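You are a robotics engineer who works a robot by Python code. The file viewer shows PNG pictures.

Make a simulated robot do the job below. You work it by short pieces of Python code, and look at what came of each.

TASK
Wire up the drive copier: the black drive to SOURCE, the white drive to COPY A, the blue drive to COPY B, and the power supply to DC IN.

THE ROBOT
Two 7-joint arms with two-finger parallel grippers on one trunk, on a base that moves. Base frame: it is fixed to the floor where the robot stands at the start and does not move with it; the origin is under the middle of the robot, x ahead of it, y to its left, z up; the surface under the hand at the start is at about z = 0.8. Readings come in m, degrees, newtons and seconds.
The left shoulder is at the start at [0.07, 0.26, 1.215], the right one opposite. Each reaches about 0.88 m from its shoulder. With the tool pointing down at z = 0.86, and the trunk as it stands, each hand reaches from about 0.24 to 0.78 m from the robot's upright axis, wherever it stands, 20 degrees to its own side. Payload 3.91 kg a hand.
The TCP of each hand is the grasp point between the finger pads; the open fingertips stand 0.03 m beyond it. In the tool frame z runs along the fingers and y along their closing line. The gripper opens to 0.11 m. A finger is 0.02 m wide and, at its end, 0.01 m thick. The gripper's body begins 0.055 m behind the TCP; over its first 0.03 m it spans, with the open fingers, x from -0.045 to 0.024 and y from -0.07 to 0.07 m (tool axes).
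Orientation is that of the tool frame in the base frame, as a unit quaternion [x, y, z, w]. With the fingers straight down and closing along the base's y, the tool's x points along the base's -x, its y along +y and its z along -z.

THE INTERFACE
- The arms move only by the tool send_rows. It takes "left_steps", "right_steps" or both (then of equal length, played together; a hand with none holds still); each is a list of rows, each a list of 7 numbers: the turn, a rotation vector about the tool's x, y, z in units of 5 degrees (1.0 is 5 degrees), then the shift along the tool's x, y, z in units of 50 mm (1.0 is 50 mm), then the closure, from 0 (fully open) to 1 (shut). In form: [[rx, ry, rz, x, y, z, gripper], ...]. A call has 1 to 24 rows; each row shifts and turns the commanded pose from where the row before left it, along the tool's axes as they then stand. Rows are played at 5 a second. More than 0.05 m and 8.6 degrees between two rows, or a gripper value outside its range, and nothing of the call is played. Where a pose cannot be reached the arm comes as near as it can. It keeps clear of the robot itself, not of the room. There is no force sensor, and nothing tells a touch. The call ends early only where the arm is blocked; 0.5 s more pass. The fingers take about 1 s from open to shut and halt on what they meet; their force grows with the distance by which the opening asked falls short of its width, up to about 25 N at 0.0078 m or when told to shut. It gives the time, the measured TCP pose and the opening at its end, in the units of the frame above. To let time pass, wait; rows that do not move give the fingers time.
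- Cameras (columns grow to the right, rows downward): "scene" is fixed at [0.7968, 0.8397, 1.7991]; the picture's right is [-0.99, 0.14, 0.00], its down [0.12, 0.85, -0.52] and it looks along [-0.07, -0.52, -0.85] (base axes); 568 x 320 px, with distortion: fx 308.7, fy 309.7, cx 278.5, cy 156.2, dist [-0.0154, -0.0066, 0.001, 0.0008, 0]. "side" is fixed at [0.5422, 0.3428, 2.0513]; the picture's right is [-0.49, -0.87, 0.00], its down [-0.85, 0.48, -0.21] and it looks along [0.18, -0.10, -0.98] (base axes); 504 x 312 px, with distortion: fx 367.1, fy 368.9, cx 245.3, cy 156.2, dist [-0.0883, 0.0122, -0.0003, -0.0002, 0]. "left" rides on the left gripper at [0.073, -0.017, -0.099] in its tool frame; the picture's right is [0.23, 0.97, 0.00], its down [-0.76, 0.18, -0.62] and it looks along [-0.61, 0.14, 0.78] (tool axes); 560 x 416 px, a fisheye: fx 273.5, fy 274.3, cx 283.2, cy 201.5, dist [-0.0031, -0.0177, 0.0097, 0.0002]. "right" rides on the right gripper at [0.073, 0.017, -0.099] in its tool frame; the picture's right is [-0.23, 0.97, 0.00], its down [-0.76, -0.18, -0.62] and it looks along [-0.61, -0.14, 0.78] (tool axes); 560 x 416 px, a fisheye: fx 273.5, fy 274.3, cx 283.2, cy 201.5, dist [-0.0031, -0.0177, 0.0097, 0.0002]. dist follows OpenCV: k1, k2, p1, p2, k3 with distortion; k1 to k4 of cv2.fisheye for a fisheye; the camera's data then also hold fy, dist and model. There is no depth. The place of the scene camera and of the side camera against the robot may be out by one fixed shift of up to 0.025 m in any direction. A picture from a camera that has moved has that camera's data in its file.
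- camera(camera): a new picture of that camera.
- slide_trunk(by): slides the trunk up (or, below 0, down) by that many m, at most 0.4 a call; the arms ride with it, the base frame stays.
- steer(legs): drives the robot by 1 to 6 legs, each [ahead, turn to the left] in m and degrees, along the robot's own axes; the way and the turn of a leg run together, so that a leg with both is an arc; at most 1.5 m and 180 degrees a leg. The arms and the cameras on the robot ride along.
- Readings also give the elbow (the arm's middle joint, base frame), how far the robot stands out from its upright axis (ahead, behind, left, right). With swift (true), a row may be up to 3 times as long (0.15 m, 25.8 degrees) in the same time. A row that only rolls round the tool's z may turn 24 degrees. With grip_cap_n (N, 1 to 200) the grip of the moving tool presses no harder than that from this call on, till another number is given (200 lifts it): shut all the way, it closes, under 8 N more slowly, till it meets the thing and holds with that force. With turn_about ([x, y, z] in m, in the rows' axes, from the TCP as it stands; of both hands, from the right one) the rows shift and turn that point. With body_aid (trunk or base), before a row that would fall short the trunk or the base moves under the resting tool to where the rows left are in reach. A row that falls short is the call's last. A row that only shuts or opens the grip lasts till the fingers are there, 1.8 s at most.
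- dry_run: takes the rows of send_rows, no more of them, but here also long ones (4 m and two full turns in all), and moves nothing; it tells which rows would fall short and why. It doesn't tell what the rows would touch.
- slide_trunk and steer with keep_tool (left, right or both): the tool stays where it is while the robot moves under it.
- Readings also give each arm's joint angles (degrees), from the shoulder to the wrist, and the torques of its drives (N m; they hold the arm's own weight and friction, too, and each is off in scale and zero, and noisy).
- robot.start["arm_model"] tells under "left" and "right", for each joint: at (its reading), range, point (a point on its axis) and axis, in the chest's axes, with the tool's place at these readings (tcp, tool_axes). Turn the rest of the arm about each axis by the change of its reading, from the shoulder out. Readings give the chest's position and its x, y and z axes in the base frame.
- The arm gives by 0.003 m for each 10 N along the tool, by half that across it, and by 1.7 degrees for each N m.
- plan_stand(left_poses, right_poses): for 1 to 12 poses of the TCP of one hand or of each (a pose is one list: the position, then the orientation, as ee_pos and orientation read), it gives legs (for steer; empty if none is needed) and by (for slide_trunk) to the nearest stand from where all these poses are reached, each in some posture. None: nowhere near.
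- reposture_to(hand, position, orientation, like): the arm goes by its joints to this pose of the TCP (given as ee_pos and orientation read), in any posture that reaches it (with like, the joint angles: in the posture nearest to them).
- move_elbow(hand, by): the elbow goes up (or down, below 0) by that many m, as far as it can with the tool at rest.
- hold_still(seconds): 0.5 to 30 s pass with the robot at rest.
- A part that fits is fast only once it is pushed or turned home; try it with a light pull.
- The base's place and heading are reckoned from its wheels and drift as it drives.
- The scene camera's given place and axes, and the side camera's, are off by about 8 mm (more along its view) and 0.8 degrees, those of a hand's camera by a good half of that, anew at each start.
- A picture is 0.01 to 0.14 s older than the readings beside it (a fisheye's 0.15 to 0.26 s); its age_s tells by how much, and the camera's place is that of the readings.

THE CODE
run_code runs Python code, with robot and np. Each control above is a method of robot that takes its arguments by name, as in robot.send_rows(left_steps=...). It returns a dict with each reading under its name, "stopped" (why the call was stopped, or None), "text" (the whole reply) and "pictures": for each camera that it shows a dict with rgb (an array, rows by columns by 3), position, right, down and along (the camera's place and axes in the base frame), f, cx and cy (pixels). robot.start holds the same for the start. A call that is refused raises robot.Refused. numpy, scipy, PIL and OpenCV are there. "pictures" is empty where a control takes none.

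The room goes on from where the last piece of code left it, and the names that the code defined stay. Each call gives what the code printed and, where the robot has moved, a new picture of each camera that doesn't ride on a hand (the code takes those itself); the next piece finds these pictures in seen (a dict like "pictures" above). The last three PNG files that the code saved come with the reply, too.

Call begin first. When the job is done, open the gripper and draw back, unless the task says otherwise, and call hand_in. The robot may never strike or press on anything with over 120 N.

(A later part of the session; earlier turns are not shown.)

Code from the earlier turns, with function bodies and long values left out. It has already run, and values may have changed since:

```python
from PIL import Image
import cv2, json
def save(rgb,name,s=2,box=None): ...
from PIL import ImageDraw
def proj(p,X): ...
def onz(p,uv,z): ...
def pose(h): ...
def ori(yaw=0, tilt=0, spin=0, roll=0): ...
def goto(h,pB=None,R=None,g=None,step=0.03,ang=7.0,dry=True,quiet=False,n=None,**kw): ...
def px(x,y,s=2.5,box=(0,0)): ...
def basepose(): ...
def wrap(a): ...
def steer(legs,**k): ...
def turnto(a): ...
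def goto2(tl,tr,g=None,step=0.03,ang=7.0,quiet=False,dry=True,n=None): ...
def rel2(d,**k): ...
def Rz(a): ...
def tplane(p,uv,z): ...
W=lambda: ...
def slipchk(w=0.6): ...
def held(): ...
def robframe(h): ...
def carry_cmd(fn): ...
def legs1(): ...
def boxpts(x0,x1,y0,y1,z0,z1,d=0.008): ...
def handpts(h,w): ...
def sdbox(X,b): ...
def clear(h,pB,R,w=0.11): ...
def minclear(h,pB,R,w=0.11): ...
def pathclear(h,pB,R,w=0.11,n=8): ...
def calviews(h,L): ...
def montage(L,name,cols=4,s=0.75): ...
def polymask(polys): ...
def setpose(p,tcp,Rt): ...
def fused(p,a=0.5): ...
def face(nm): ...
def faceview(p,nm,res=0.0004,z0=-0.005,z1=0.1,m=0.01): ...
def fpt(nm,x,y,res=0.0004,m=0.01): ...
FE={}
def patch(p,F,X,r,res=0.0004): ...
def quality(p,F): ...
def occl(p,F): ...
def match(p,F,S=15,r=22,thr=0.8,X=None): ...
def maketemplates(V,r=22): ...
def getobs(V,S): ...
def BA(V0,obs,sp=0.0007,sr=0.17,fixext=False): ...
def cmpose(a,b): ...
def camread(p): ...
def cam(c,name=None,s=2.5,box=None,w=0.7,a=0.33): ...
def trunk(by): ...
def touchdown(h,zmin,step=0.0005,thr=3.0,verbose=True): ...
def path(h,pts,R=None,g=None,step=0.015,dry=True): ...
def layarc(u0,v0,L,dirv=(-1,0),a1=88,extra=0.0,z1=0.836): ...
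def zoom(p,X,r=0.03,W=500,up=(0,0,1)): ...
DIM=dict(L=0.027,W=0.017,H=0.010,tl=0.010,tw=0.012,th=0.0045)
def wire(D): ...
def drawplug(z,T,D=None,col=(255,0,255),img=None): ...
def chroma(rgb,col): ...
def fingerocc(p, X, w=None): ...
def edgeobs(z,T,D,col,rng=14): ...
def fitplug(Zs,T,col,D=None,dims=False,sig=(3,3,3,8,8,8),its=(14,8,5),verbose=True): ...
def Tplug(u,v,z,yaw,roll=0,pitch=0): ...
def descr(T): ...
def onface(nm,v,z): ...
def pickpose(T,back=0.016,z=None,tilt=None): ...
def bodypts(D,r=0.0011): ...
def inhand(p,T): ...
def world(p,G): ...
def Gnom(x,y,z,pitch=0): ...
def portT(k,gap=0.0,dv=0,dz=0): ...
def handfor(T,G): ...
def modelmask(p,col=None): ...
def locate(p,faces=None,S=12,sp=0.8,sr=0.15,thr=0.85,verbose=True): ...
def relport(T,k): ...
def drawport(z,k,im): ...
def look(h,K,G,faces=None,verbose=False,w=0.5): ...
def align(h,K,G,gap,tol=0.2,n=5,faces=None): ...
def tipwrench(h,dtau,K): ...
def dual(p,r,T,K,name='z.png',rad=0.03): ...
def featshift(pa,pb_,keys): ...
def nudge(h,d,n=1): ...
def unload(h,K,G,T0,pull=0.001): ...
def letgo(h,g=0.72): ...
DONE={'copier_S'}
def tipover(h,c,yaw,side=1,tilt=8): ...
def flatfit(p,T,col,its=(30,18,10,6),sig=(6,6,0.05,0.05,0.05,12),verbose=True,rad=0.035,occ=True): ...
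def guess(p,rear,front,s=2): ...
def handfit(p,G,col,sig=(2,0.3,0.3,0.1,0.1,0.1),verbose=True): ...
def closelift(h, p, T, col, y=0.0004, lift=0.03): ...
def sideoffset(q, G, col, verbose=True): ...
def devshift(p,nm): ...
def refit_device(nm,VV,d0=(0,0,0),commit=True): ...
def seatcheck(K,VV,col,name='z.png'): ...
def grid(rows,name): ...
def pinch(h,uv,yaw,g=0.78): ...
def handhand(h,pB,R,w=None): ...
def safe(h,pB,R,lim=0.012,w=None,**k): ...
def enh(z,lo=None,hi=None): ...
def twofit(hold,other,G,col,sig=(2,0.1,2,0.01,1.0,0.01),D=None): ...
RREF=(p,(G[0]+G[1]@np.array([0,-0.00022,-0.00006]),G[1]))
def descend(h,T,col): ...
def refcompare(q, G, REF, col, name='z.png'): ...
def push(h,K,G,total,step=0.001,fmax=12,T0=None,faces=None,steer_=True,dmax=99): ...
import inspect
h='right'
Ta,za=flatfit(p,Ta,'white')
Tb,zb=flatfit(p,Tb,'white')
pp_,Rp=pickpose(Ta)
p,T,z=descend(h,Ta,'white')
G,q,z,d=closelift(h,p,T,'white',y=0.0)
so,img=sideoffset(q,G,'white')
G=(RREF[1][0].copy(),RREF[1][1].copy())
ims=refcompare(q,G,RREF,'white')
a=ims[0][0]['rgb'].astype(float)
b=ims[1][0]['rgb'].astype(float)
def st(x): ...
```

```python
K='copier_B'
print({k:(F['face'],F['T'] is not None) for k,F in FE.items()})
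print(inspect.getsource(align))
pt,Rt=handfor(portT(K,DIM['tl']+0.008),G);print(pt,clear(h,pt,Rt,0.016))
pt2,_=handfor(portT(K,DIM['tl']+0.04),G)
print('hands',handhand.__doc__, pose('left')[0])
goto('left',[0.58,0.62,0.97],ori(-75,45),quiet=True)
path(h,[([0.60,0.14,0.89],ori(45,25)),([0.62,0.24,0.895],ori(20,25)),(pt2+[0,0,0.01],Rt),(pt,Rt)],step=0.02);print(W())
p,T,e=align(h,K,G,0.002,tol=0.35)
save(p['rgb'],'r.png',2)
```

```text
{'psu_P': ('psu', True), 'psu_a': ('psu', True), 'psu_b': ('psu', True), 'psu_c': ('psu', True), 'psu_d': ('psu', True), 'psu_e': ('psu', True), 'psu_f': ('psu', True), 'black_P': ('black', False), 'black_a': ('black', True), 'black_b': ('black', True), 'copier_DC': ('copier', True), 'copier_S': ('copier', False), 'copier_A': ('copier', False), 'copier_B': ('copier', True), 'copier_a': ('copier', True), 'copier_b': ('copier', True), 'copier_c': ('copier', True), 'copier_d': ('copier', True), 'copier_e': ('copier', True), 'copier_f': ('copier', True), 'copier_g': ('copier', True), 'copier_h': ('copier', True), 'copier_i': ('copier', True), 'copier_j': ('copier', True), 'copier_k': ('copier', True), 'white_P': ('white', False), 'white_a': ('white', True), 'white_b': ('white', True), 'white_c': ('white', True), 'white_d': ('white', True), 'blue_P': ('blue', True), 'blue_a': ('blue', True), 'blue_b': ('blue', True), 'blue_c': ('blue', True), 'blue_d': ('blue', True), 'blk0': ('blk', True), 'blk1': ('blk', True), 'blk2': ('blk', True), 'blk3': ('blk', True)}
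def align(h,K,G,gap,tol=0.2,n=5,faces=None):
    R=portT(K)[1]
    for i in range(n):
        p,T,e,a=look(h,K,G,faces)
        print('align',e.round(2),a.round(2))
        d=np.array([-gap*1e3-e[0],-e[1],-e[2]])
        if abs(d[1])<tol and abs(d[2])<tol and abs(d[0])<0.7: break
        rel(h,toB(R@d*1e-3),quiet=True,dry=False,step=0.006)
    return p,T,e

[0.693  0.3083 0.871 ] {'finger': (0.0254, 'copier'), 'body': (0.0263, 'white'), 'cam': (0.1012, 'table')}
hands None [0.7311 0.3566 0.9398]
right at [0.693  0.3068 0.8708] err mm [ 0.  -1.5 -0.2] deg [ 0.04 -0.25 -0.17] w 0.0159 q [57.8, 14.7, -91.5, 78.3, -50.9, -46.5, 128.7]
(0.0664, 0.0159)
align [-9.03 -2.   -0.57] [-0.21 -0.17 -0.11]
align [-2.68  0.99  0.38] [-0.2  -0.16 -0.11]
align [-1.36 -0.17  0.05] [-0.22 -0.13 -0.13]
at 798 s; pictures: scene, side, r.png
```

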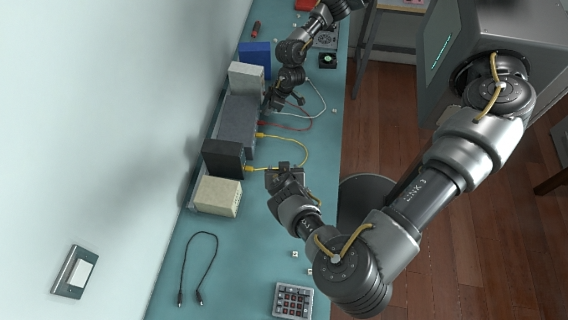

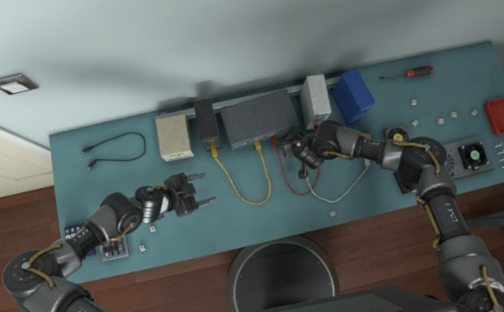

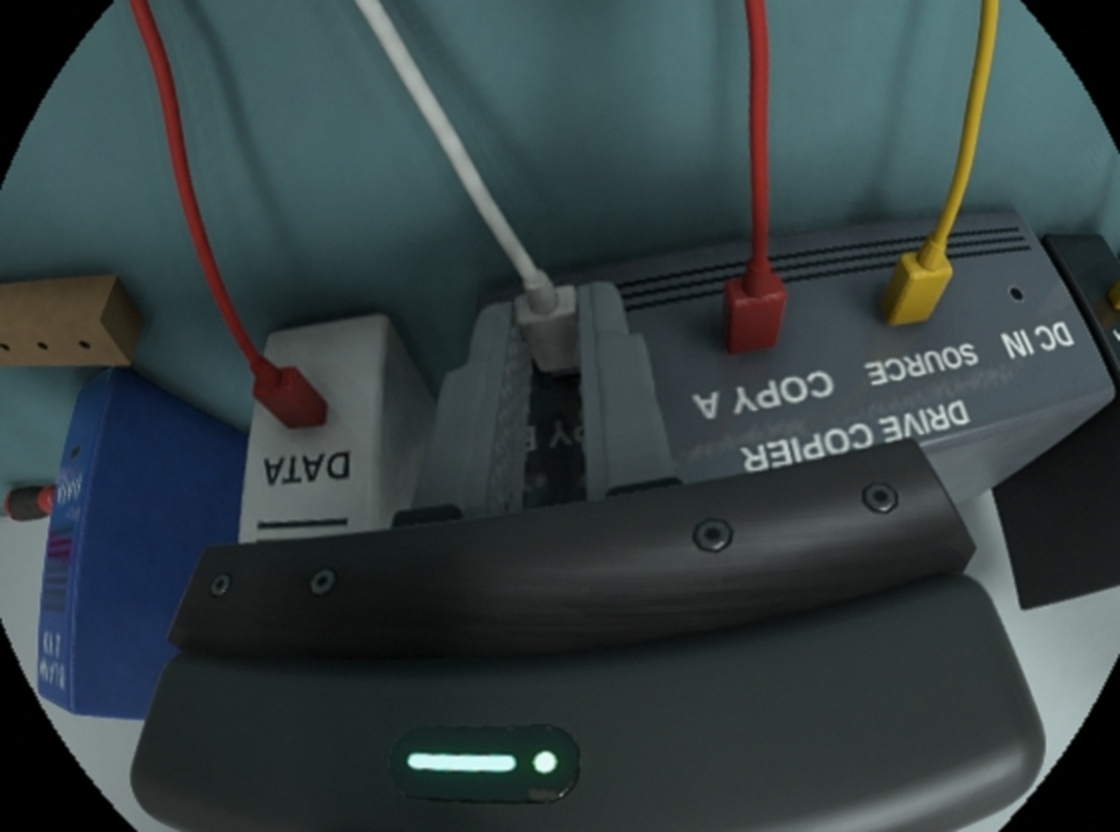

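```python
p,T,e,a=look(h,K,G,['copier'],verbose=True);print(e,a)
p,T,e,T0=push(h,K,G,0.020,fmax=15.5,faces=['copier'],dmax=10.5)
save(p['rgb'],'r.png',2)
```

```text
locate right ['copier_DC', 'copier_a', 'copier_b', 'copier_c', 'copier_d', 'copier_e', 'copier_f'] corr [-0.12 -0.55 -0.89  0.    0.01 -0.04] rms px 0.05 sd [0.4  0.13 0.22]
[-1.0997  0.0446 -0.0349] [-0.1395 -0.1375 -0.0783]
s 1.0 tip [-1.05  0.02 -0.1 ] ang [-0.12 -0.13 -0.07] F [ 1.2  0.2 -1.4] 0.0159 lag 1.8
s 2.0 tip [ 0.36 -0.81 -0.33] ang [-0.08 -0.14 -0.07] F [ 1.2 -0.  -0.7] 0.0159 lag 1.4
s 3.0 tip [ 1.27 -0.81 -0.  ] ang [-0.1  -0.02 -0.09] F [0.9 0.2 2.2] 0.0159 lag 1.4
s 4.0 tip [2.01 0.08 0.01] ang [-0.14  0.05 -0.1 ] F [1.6 0.9 3. ] 0.0159 lag 1.7
s 5.0 tip [ 2.61  0.31 -0.02] ang [-0.13 -0.11 -0.09] F [ 4.1  1.  -1.3] 0.0159 lag 2.2
s 6.0 tip [2.64 0.31 0.04] ang [-0.11  0.09 -0.08] F [3.6 0.3 1.2] 0.0159 lag 3.0
s 7.0 tip [ 3.42  0.35 -0.06] ang [0.01 0.02 0.01] F [ 5.  -0.1 -0.8] 0.0159 lag 3.3
s 8.0 tip [3.22 0.24 0.08] ang [-0.06  0.1  -0.01] F [ 5.5 -0.1 -0.2] 0.0159 lag 4.4
s 9.0 tip [3.84 0.14 0.11] ang [-0.12  0.15 -0.04] F [ 6.2 -0.1  0. ] 0.0159 lag 4.8
s 10.0 tip [4.23 0.21 0.07] ang [-0.21  0.22 -0.11] F [ 7.6  0.9 -0.5] 0.0159 lag 5.4
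s 11.0 tip [4.85 0.22 0.08] ang [-0.09  0.3  -0.06] F [ 8.9  0.1 -0.5] 0.0159 lag 5.7
s 12.0 tip [5.39 0.11 0.16] ang [-0.09  0.4  -0.1 ] F [11.  -0.5 -0.4] 0.0159 lag 6.1
s 13.0 tip [5.64 0.09 0.18] ang [-0.06  0.43 -0.11] F [12.5 -0.3 -1.2] 0.0159 lag 6.9
s 14.0 tip [8.85 0.07 0.02] ang [-0.07  0.34 -0.06] F [9.2 0.  0.5] 0.0159 lag 4.7
s 15.0 tip [9.56 0.12 0.01] ang [-0.16  0.33 -0.11] F [8.7 0.7 0.5] 0.0159 lag 5.0
s 16.0 tip [9.74 0.13 0.03] ang [-0.16  0.35 -0.14] F [10.6  1.  -1. ] 0.0159 lag 5.8
s 17.0 tip [10.05  0.23 -0.11] ang [-0.06  0.43 -0.13] F [13.3  1.4 -1.2] 0.0159 lag 6.5
s 18.0 tip [10.05  0.21 -0.1 ] ang [-0.07  0.54 -0.17] F [14.8  1.5 -0.4] 0.0159 lag 7.4
s 19.0 tip [10.17  0.21 -0.14] ang [-0.03  0.61 -0.13] F [16.6  0.3 -0.9] 0.0159 lag 8.3
at 817 s; pictures: scene, side, r.png
```

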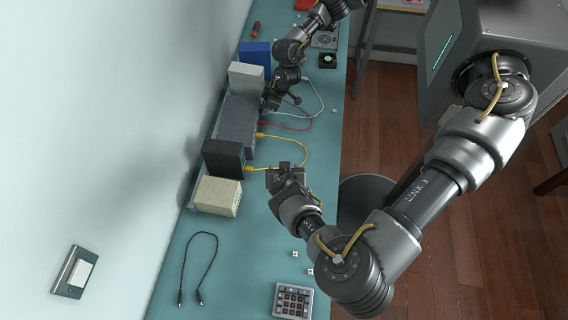

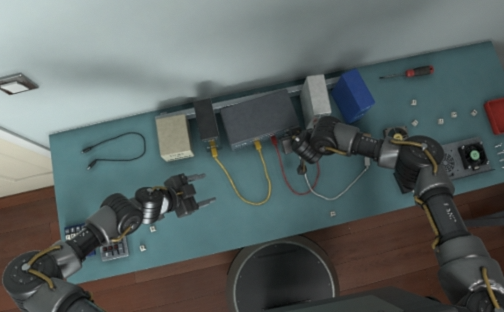

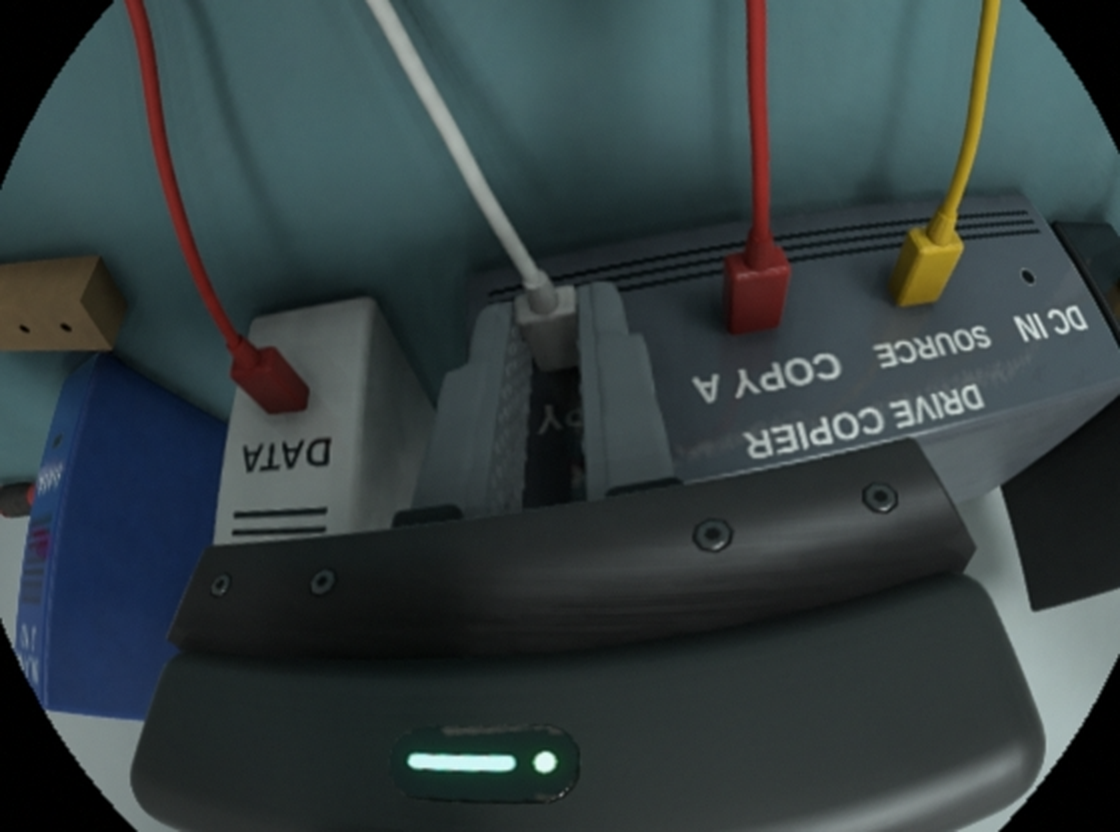

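```python
unload(h,K,G,T0)
letgo(h);DONE.add(K);FE[K]['T']=None
p=cam(h,'r',2)
save(robot.camera(camera='side')['pictures']['side']['rgb'],'s.png',6,(280,100,430,220))
```

```text
tip [9.88 0.08 0.15] F [ 8.4  1.  -2.3] lag 3.6
tip [9.78 0.06 0.19] F [-0.1  0.4 -3.5] lag 0.5
tip [9.74 0.05 0.21] F [-5.  -0.3 -0.2] lag -0.4
tip [9.72 0.05 0.19] F [-2.2 -0.6  1. ] lag 0.5
at 825 s; pictures: scene, side, r.png, s.png
```

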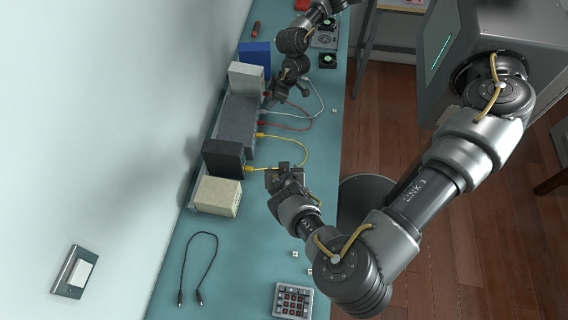

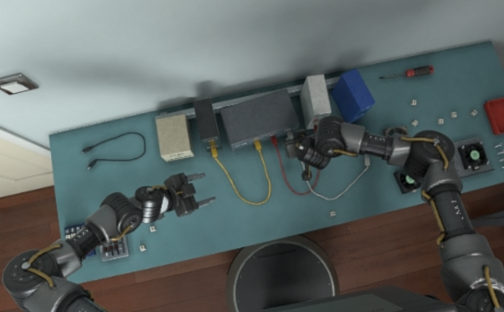

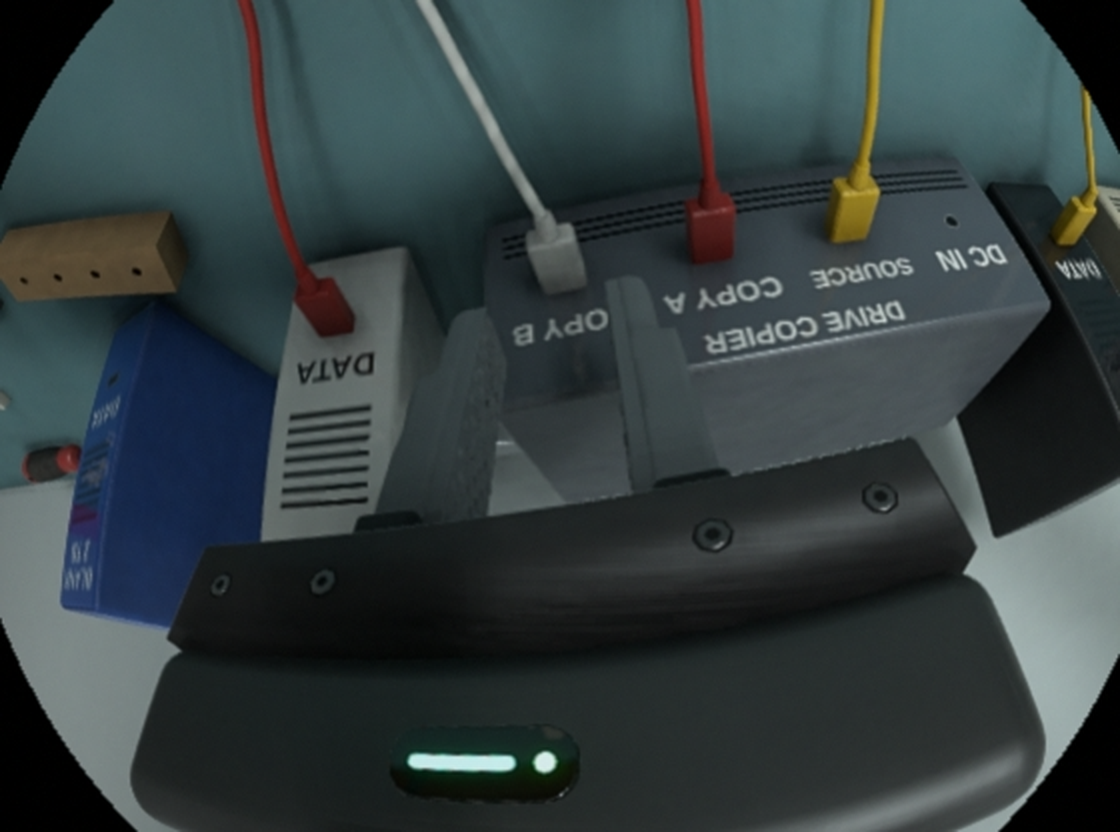

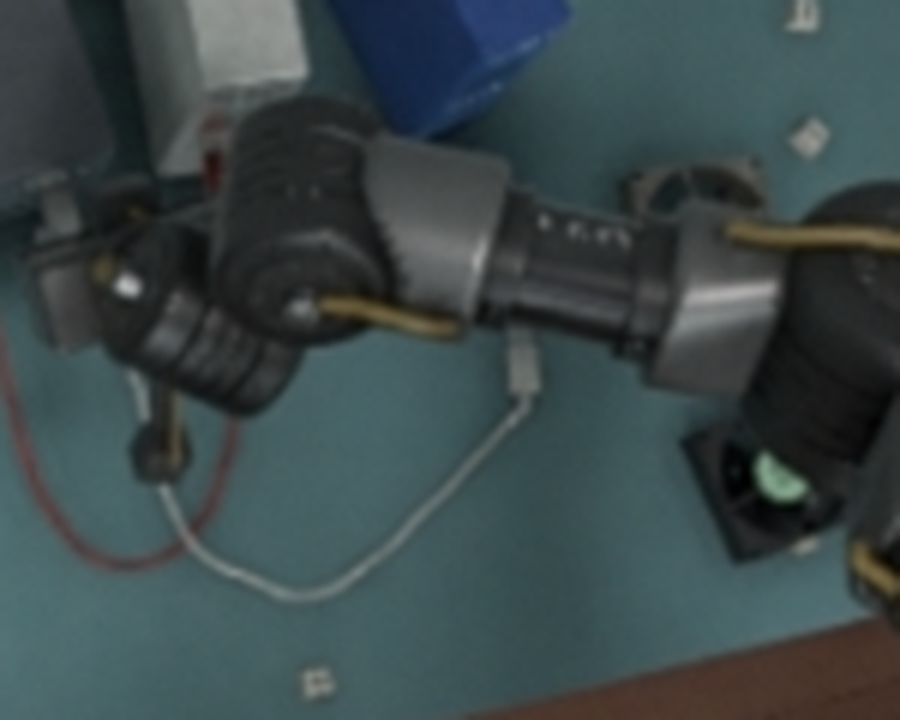

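```python
pp_,Rp=pickpose(Tb)
safe(h,[0.61,0.26,0.93],ori(5,25),g=0.68)
safe(h,pp_+[0,0,0.05],Rp,g=0.68)
p=cam(h,a=0);Tb,zb=flatfit(p,Tb,'white');print(descr(Tb))
Image.fromarray(np.array(drawplug(enh(zb),Tb))).save('z0.png')
p,T,z=descend(h,Tb,'white')
Image.fromarray(np.array(drawplug(enh(z),T))).save('z.png');save(p['rgb'],'r.png',2)
```

```text
right at [0.6073 0.2604 0.9296] err mm [-2.7  0.4 -0.4] deg [ 0.19 -0.16 -0.24] w 0.0352 q [59.4, 22.9, -89.6, 106.3, -77.5, -54.7, 161.8]
right at [0.5842 0.0619 0.8838] err mm [-2.1 -0.9  1.3] deg [-0.1   0.2   0.04] w 0.0352 q [52.3, 51.2, -93.1, 109.2, -45.1, -52.9, 137.9]
fit dx [-0.35  0.55 -0.01 -0.01  0.    0.49  0.    0.    0.  ] n [73] rms mm 0.14 sd [0.1  0.08 0.05 0.05 0.05 0.27]
pos [0.6142 0.0585 0.8052] yaw -9.26 pitch(down+) 0.00 roll -0.01
right at [0.5829 0.0617 0.8557] err mm [-3.1 -1.4  1.2] deg [-0.15 -0.14 -0.1 ] w 0.0352 q [49.2, 50.2, -94.4, 105.0, -36.2, -52.3, 130.3]
fit dx [-0.32 -1.35  0.   -0.   -0.01 -0.52  0.    0.    0.  ] n [69] rms mm 0.16 sd [0.13 0.07 0.05 0.05 0.05 0.26]
pos [0.6137 0.0572 0.8052] yaw -9.78 pitch(down+) -0.01 roll -0.00
cmd-meas [ 0.0029  0.0018 -0.0009]
right at [0.5844 0.0626 0.8346] err mm [-3.1 -0.8 -0.3] deg [-0.04 -0.05 -0.16] w 0.0352 q [48.4, 48.8, -96.6, 101.6, -31.5, -51.4, 128.0]
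right at [0.5862 0.0633 0.8314] err mm [-1.2 -0.   2.8] deg [ 0.09 -0.26 -0.13] w 0.035 q [48.0, 48.5, -96.8, 100.8, -30.0, -51.3, 126.8]
touch True 0.8285924879629584 0.8314
fit dx [-0.02  0.9  -0.01 -0.    0.    0.33  0.    0.    0.  ] n [49] rms mm 0.16 sd [0.13 0.09 0.05 0.05 0.05 0.34]
pos [0.6138 0.0581 0.8052] yaw -9.45 pitch(down+) 0.00 roll -0.00
at 836 s; pictures: scene, side, z0.png, z.png, r.png
```

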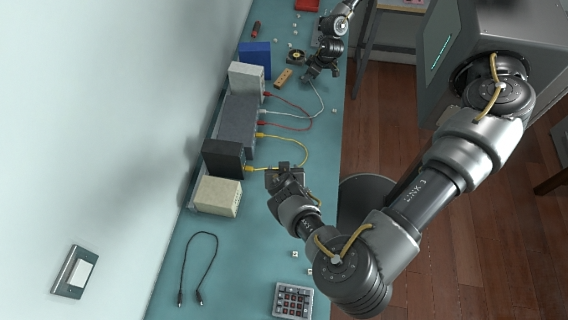

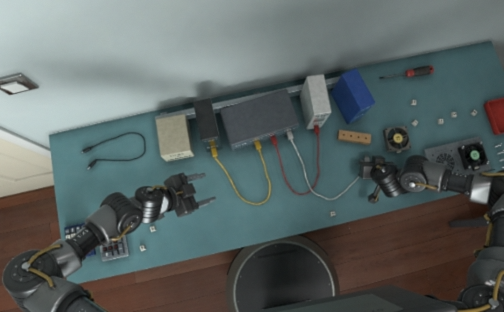

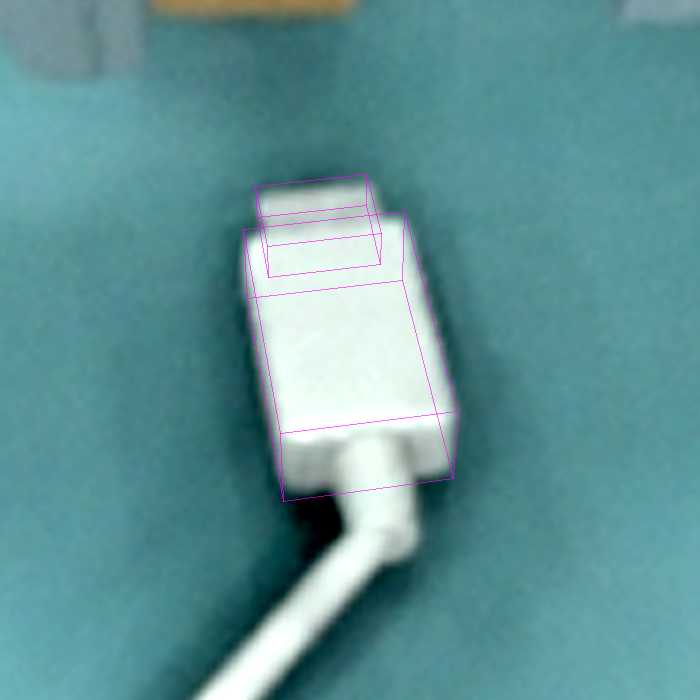

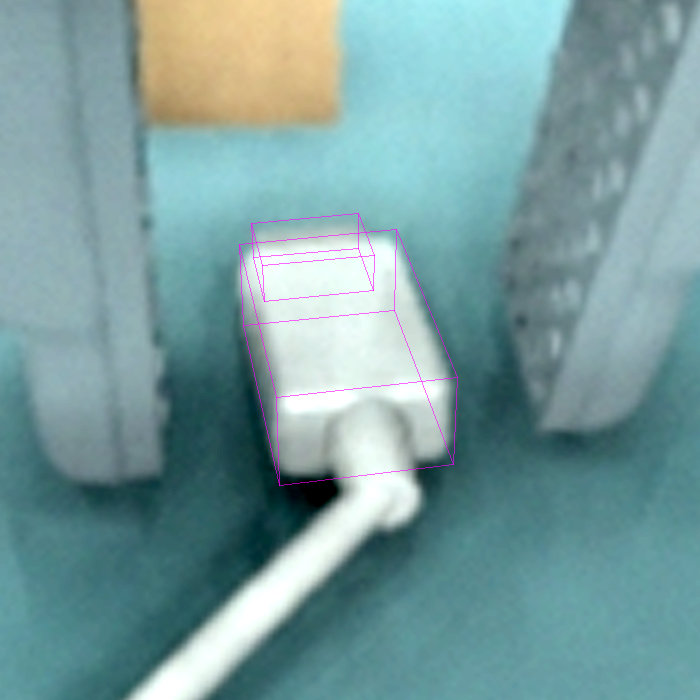

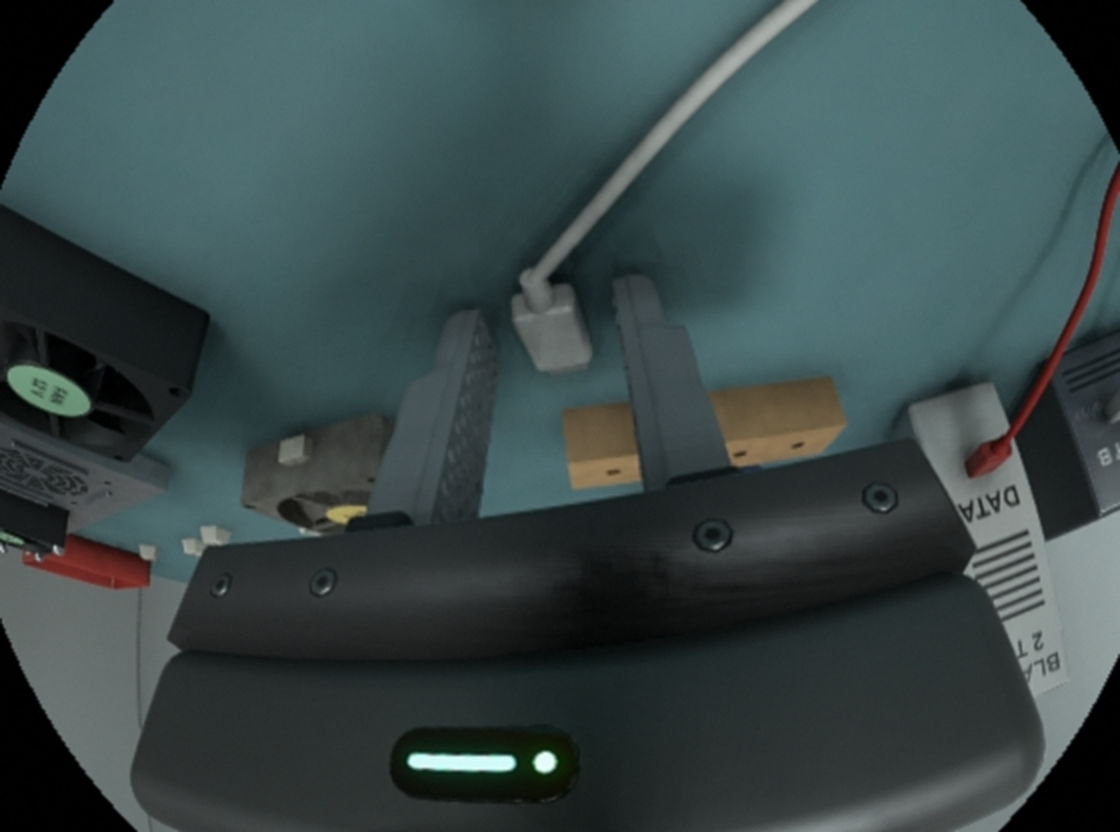

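```python
WREF=(q,G)
G2,q,z,d=closelift(h,p,T,'white',y=0.0)
G=(RREF[1][0].copy(),RREF[1][1].copy())
ims=refcompare(q,G,RREF,'white')
def two(ims,name='z2.png'):
    Image.fromarray(np.hstack([st(i[0]['rgb'].astype(float)) for i in ims]).astype(np.uint8)).save(name)
two(ims)
```

```text
(0.0664, 0.0157)
right at [0.5849 0.062  0.861 ] err mm [-2.6 -1.4  1.2] deg [-0.05 -0.16 -0.05] w 0.0157 q [49.6, 50.3, -93.8, 105.8, -38.1, -52.7, 132.1]
fit dx [ 2.27  0.    0.01  0.    0.   -0.    0.    0.    0.  ] n [9] rms mm 0.13 sd [0.39 0.3  0.29 0.1  0.1  0.1 ]
G [-0.014   0.      0.0365] fw 0.015388682477866771 handfit [2.27 0.   0.01] (0.0664, 0.0157)
at 840 s; pictures: scene, side, z.png, z2.png
```

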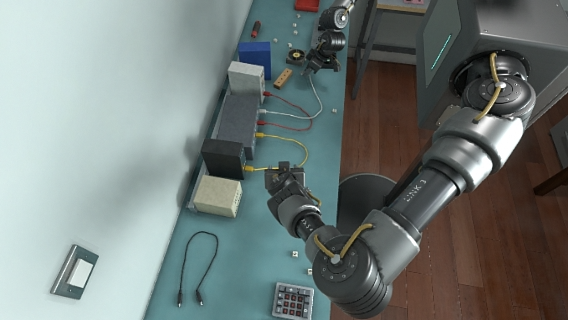

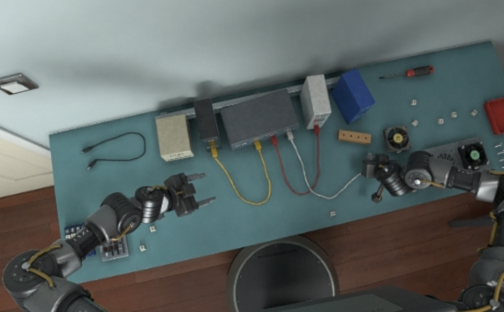

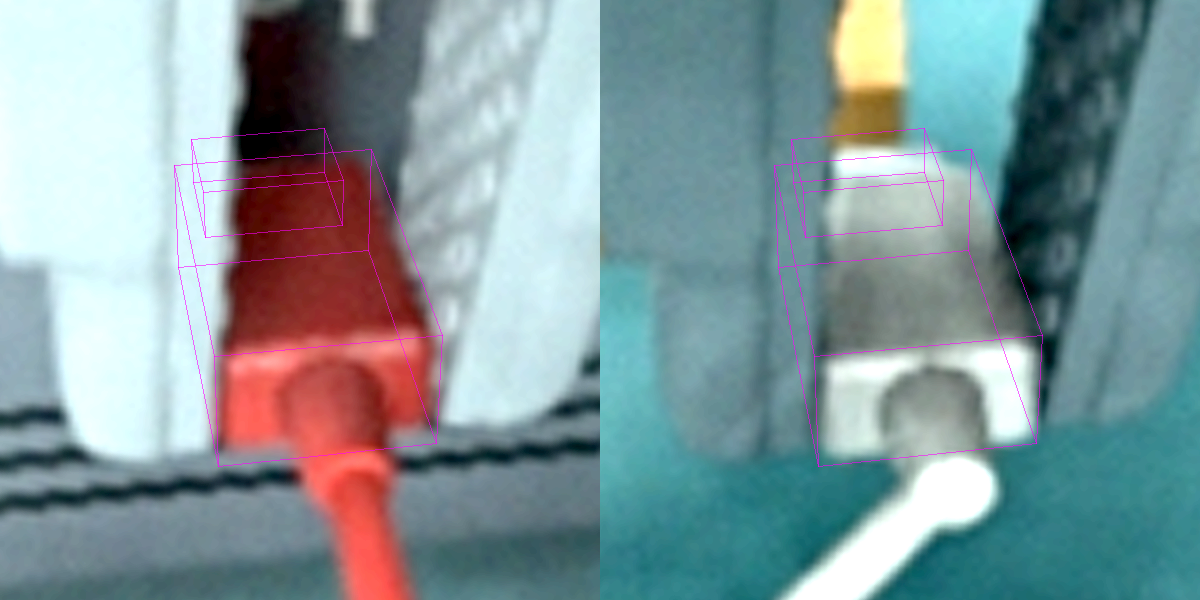

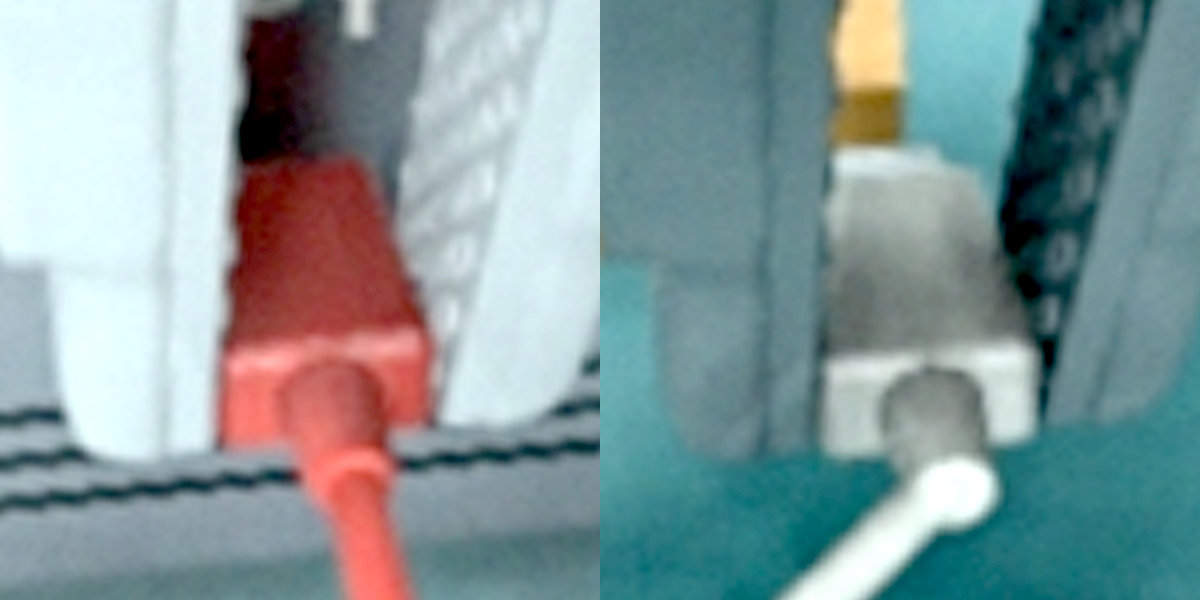

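```python
G=(G[0]+G[1]@np.array([-0.0004,-0.0002,-0.0002]),G[1])
K='blue_P'
pt,Rt=handfor(portT(K,DIM['tl']+0.008),G);print(pt,clear(h,pt,Rt,0.016))
ph,_=handfor(portT(K,-0.001),G);print(clear(h,ph,Rt,0.016))
pt2,_=handfor(portT(K,DIM['tl']+0.025),G)
path(h,[([0.61,0.065,0.905],ori(0,25)),(pt2+[0,0,0.03],Rt),(pt2+[0,0,0.005],Rt),(pt,Rt)],step=0.02);print(W())
p,T,e,a=look(h,K,G,None,verbose=True);print(e,a)
p,T,e,a=look(h,K,G,['blue'],verbose=True);print(e,a)
save(p['rgb'],'r.png',2)
```

```text
[0.702  0.0605 0.8716] {'finger': (0.0101, 'block'), 'body': (0.0292, 'blue'), 'cam': (0.0882, 'fan1')}
{'finger': (0.0068, 'blue'), 'body': (0.011, 'blue'), 'cam': (0.0857, 'fan1')}
right at [0.6996 0.0593 0.8728] err mm [-2.4 -1.2  1.2] deg [-0.01 -0.19 -0.23] w 0.0157 q [58.4, 45.8, -94.0, 85.5, -34.7, -26.5, 101.2]
(0.0664, 0.0157)
locate right ['copier_g', 'copier_h', 'white_a'] corr [ 0.03 -0.13  0.26 -0.02 -0.01  0.04] rms px 0.04 sd [0.58 0.48 0.4 ]
[-9.8389 -0.4731  0.8645] [-0.0715  0.0059 -0.0106]
locate: no features
[-9.8378 -0.4219  0.598 ] [-0.1143  0.0122  0.0109]
at 843 s; pictures: scene, side, r.png
```

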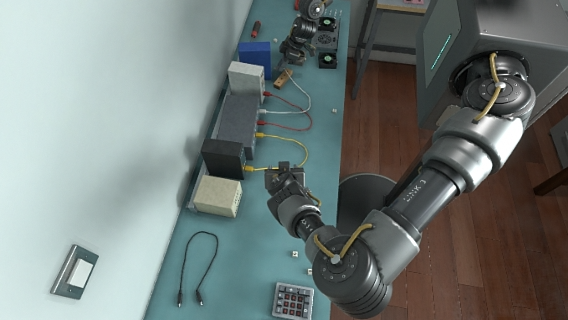

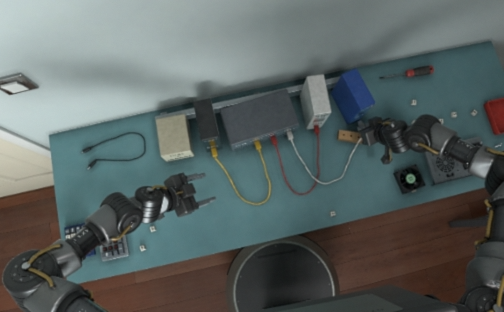

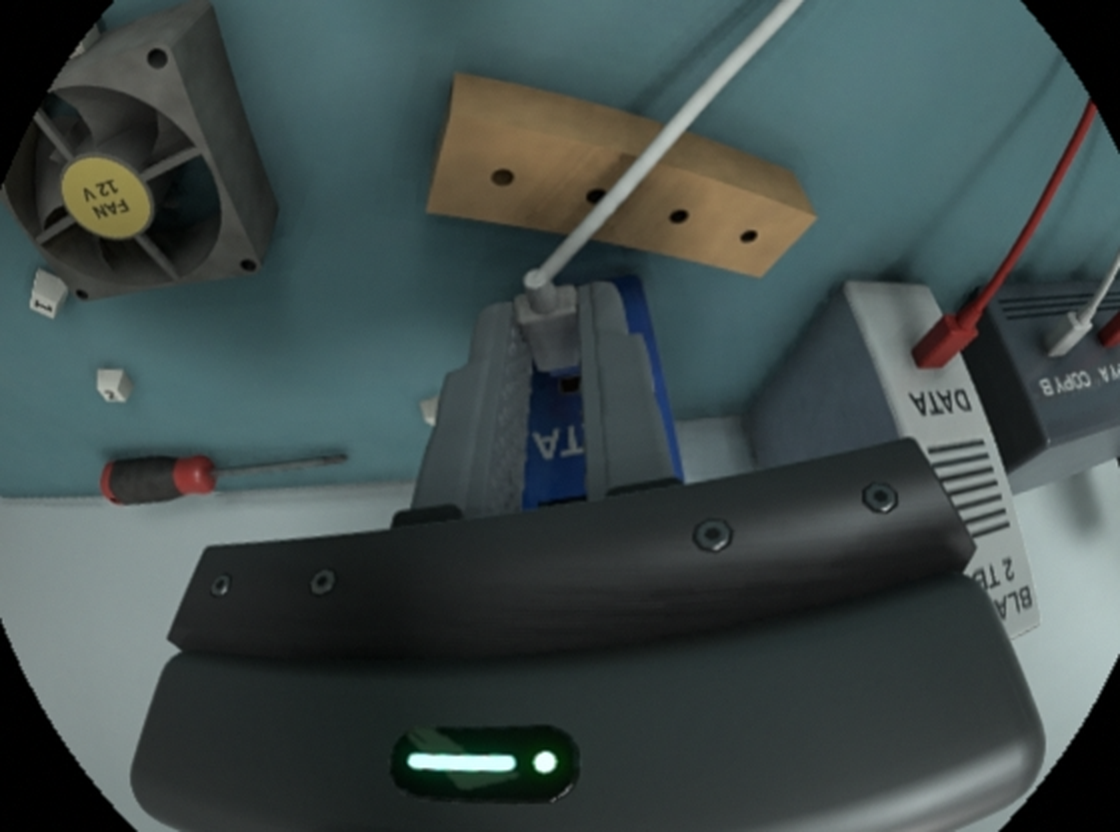

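```python
print({k:v for k,v in FE['blue_P'].items() if k!='T'}, FE['blue_P']['T'].shape)
print({k:v for k,v in FE['blk0'].items() if k!='T'}, FE['blk0']['T'].shape)
p=locate(cam(h),None)
TP=portT(K,0)
z=zoom(p,TP[0],0.03,900);im=Image.fromarray(enh(z)['rgb']);dr=ImageDraw.Draw(im)
for w_,h_ in((0.0135,0.0060),):
    cs=[TP[0]+TP[1]@np.array([0,a*w_/2,b*h_/2]) for a,b in((1,1),(1,-1),(-1,-1),(-1,1),(1,1))]
    dr.line([tuple(x) for x in proj(z,np.array(cs))],fill=(255,255,0))
drawplug(z,world(p,G),img=im).save('z.png')
im=Image.fromarray(p['rgb']).resize((1120,832),Image.BICUBIC);dr=ImageDraw.Draw(im)
for k,F in FE.items():
    u=(proj(p,F['X'])[0]+.5)*2-.5
    if np.isfinite(u).all(): dr.ellipse([u[0]-2,u[1]-2,u[0]+2,u[1]+2],fill=(255,0,255));dr.text((u[0]+4,u[1]),k,fill=(255,255,0))
im.save('r.png')
```

```text
{'X': array([ 0.7361, -0.1464,  0.844 ]), 'ex': array([-0.0372, -0.9993,  0.    ]), 'ey': array([ 0.,  0., -1.]), 'face': 'blue'} (45, 45)
{'X': array([ 0.6665, -0.1448,  0.8224]), 'ex': array([-0.2857, -0.9583,  0.    ]), 'ey': array([-0.9583,  0.2857,  0.    ]), 'face': 'blk'} (45, 45)
locate right ['copier_g', 'copier_h', 'white_a'] corr [-0.1  -0.08  0.34 -0.01 -0.01  0.08] rms px 0.04 sd [0.6  0.48 0.41]
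at 844 s; pictures: scene, side, z.png, r.png
```

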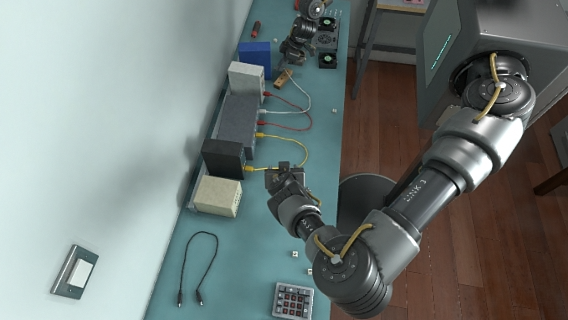

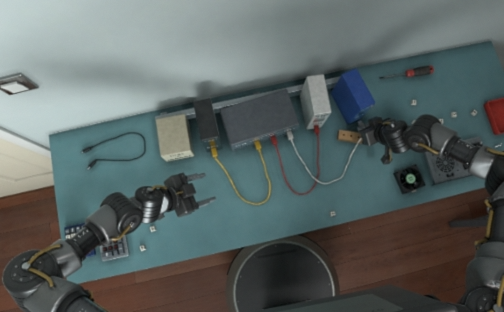

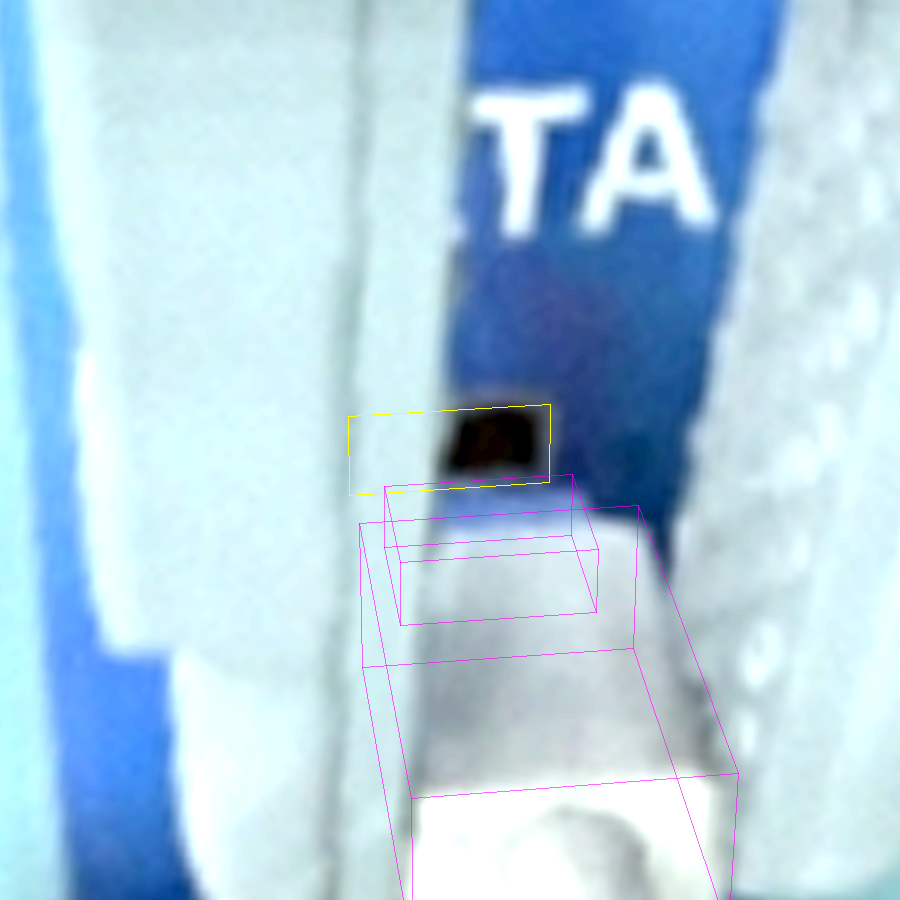

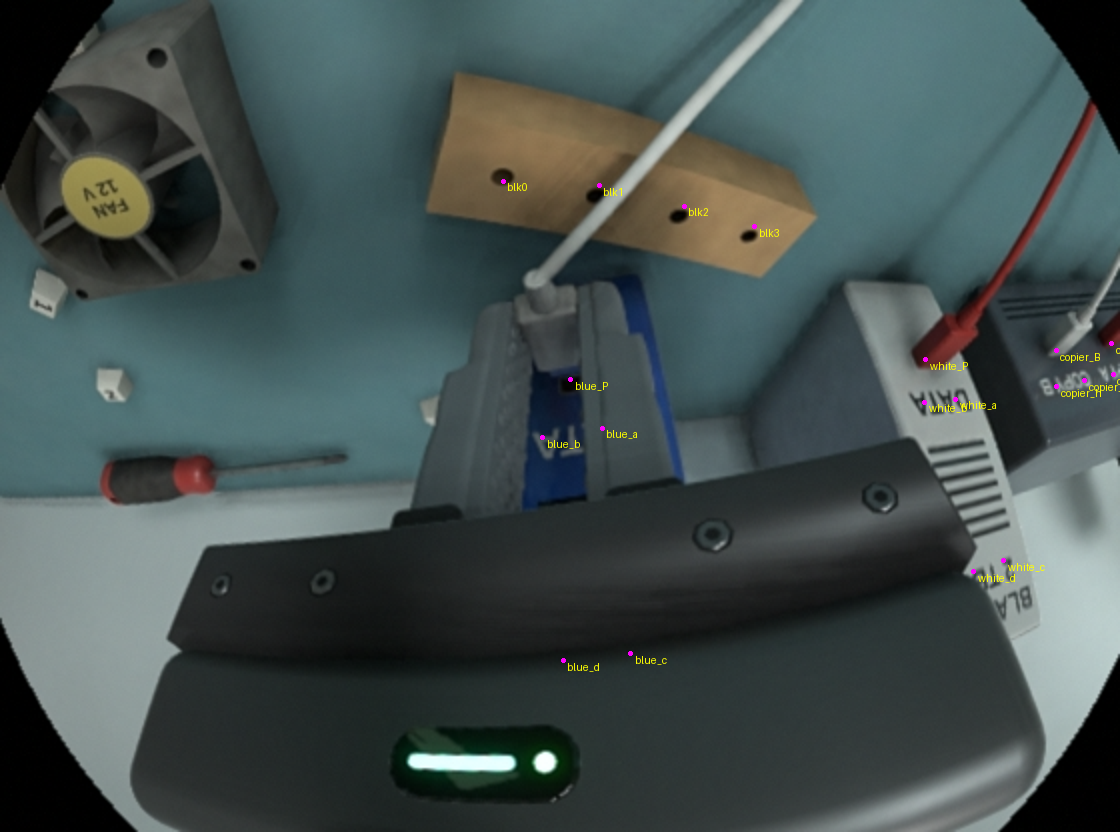

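```python
def partial(p,k,S=10,r=22):
    F=FE[k];p['mask']=modelmask(p);im,mk=patch(p,F,F['X'],r+S)
    m=cv2.erode(mk[S:-S,S:-S].astype(np.uint8),np.ones((5,5),np.uint8)).astype(np.float32)
    cc=cv2.matchTemplate(im,F['T'],cv2.TM_CCOEFF_NORMED,mask=m)
    j,i=np.unravel_index(np.nan_to_num(cc).argmax(),cc.shape)
    di=0.5*(cc[j,i-1]-cc[j,i+1])/(cc[j,i-1]-2*cc[j,i]+cc[j,i+1]);dj=0.5*(cc[j-1,i]-cc[j+1,i])/(cc[j-1,i]-2*cc[j,i]+cc[j+1,i])
    return 0.4*(i+di-S),0.4*(j+dj-S),cc.max(),m.mean()
for i in range(3):
    p=locate(cam(h),None,verbose=False);print('blue_b right,down mm',np.round(partial(p,'blue_b'),2))
```

```text
blue_b right,down mm [-0.52 -0.4   0.97  0.55]
blue_b right,down mm [-0.51 -0.41  0.97  0.55]
blue_b right,down mm [-0.48 -0.34  0.97  0.55]
at 846 s; pictures: scene, side
```

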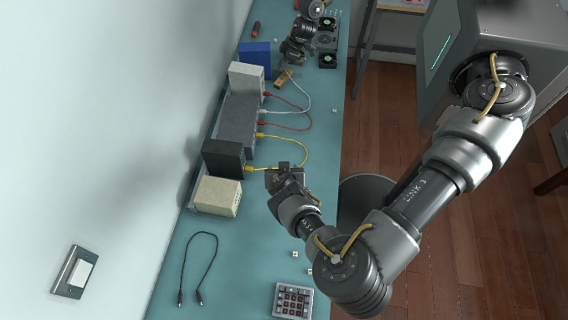

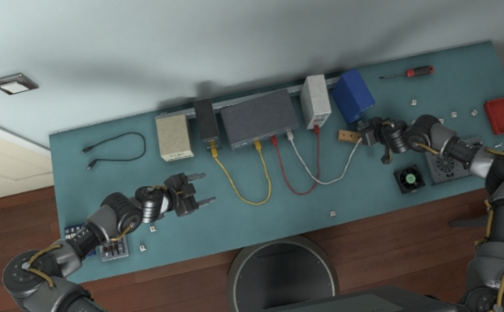

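```python
_match0=match
PARTIAL={id(FE['blue_b'])}
def match(p,F,S=15,r=22,thr=0.8,X=None):
    if id(F) not in PARTIAL: return _match0(p,F,S,r,thr,X)
    X=F['X'] if X is None else X
    im,mk=patch(p,F,X,r+S)
    m=cv2.erode(mk[S:-S,S:-S].astype(np.uint8),np.ones((5,5),np.uint8)).astype(np.float32)
    if m.mean()<0.3: return None
    cc=np.nan_to_num(cv2.matchTemplate(im,F['T'],cv2.TM_CCOEFF_NORMED,mask=m))
    j,i=np.unravel_index(cc.argmax(),cc.shape)
    if cc.max()<thr or min(i,j)==0 or max(i,j)==2*S: return None
    di=0.5*(cc[j,i-1]-cc[j,i+1])/(cc[j,i-1]-2*cc[j,i]+cc[j,i+1]);dj=0.5*(cc[j-1,i]-cc[j+1,i])/(cc[j-1,i]-2*cc[j,i]+cc[j+1,i])
    return proj(p,X+0.0004*((i+di-S)*F['ex']+(j+dj-S)*F['ey']))[0],cc.max()
p=locate(cam(h),None);print(np.round(partial(p,'blue_b'),2))
for k in('blk0','blk1','blk2','blk3'): FE[k]['T']=None
def addflat(p,k,xy,z,face='blk',s=2):
    F=dict(X=onz(p,px(*xy,s),z),ex=FE['blk0']['ex'],ey=FE['blk0']['ey'],face=face);F['T']=patch(p,F,F['X'],22)[0];FE[k]=F
addflat(p,'h0',(502,177),0.8224);addflat(p,'h2',(679,216),0.8224);addflat(p,'h3',(749,236),0.8224)
addflat(p,'f0',(108,200),0.826);addflat(p,'f1',(248,265),0.826);addflat(p,'f2',(157,58),0.826)
occl0=occl
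def occl(p,F): return False if F['face']=='blk' else occl0(p,F)
p,T,e,a=look(h,K,G,None,verbose=True);print(e,a)
p,T,e=align(h,K,G,0.002,tol=0.35)
p,T,e,a=look(h,K,G,None,verbose=True);print(e,a,np.round(partial(p,'blue_b'),2))
save(p['rgb'],'r.png',2)
```

```text
locate right ['copier_g', 'copier_h', 'white_a', 'blue_b'] corr [-0.74 -0.47  0.3   0.04 -0.01  0.02] rms px 0.07 sd [0.42 0.12 0.24]
[-0.02 -0.03  0.97  0.55]
locate right ['copier_g', 'copier_h', 'white_a', 'blue_b', 'f1', 'f2'] corr [-0.71 -0.46  0.3   0.04 -0.01  0.02] rms px 0.05 sd [0.08 0.1  0.09]
[-10.6936  -0.7858   0.9569] [-0.1495 -0.0119  0.0121]
align [-10.68  -0.79   0.97] [-0.15 -0.01  0.02]
align [-1.87 -0.35  0.11] [-0.14 -0.06  0.03]
locate right ['copier_g', 'copier_h', 'white_a', 'white_b', 'blue_b', 'f1'] corr [-1.05 -0.61  0.33  0.02 -0.03  0.02] rms px 0.07 sd [0.13 0.1  0.11]
[-1.6499 -0.4292 -0.1166] [-0.1511  0.0071  0.0373] [-0.03  0.    0.94  0.49]
at 850 s; pictures: scene, side, r.png
```

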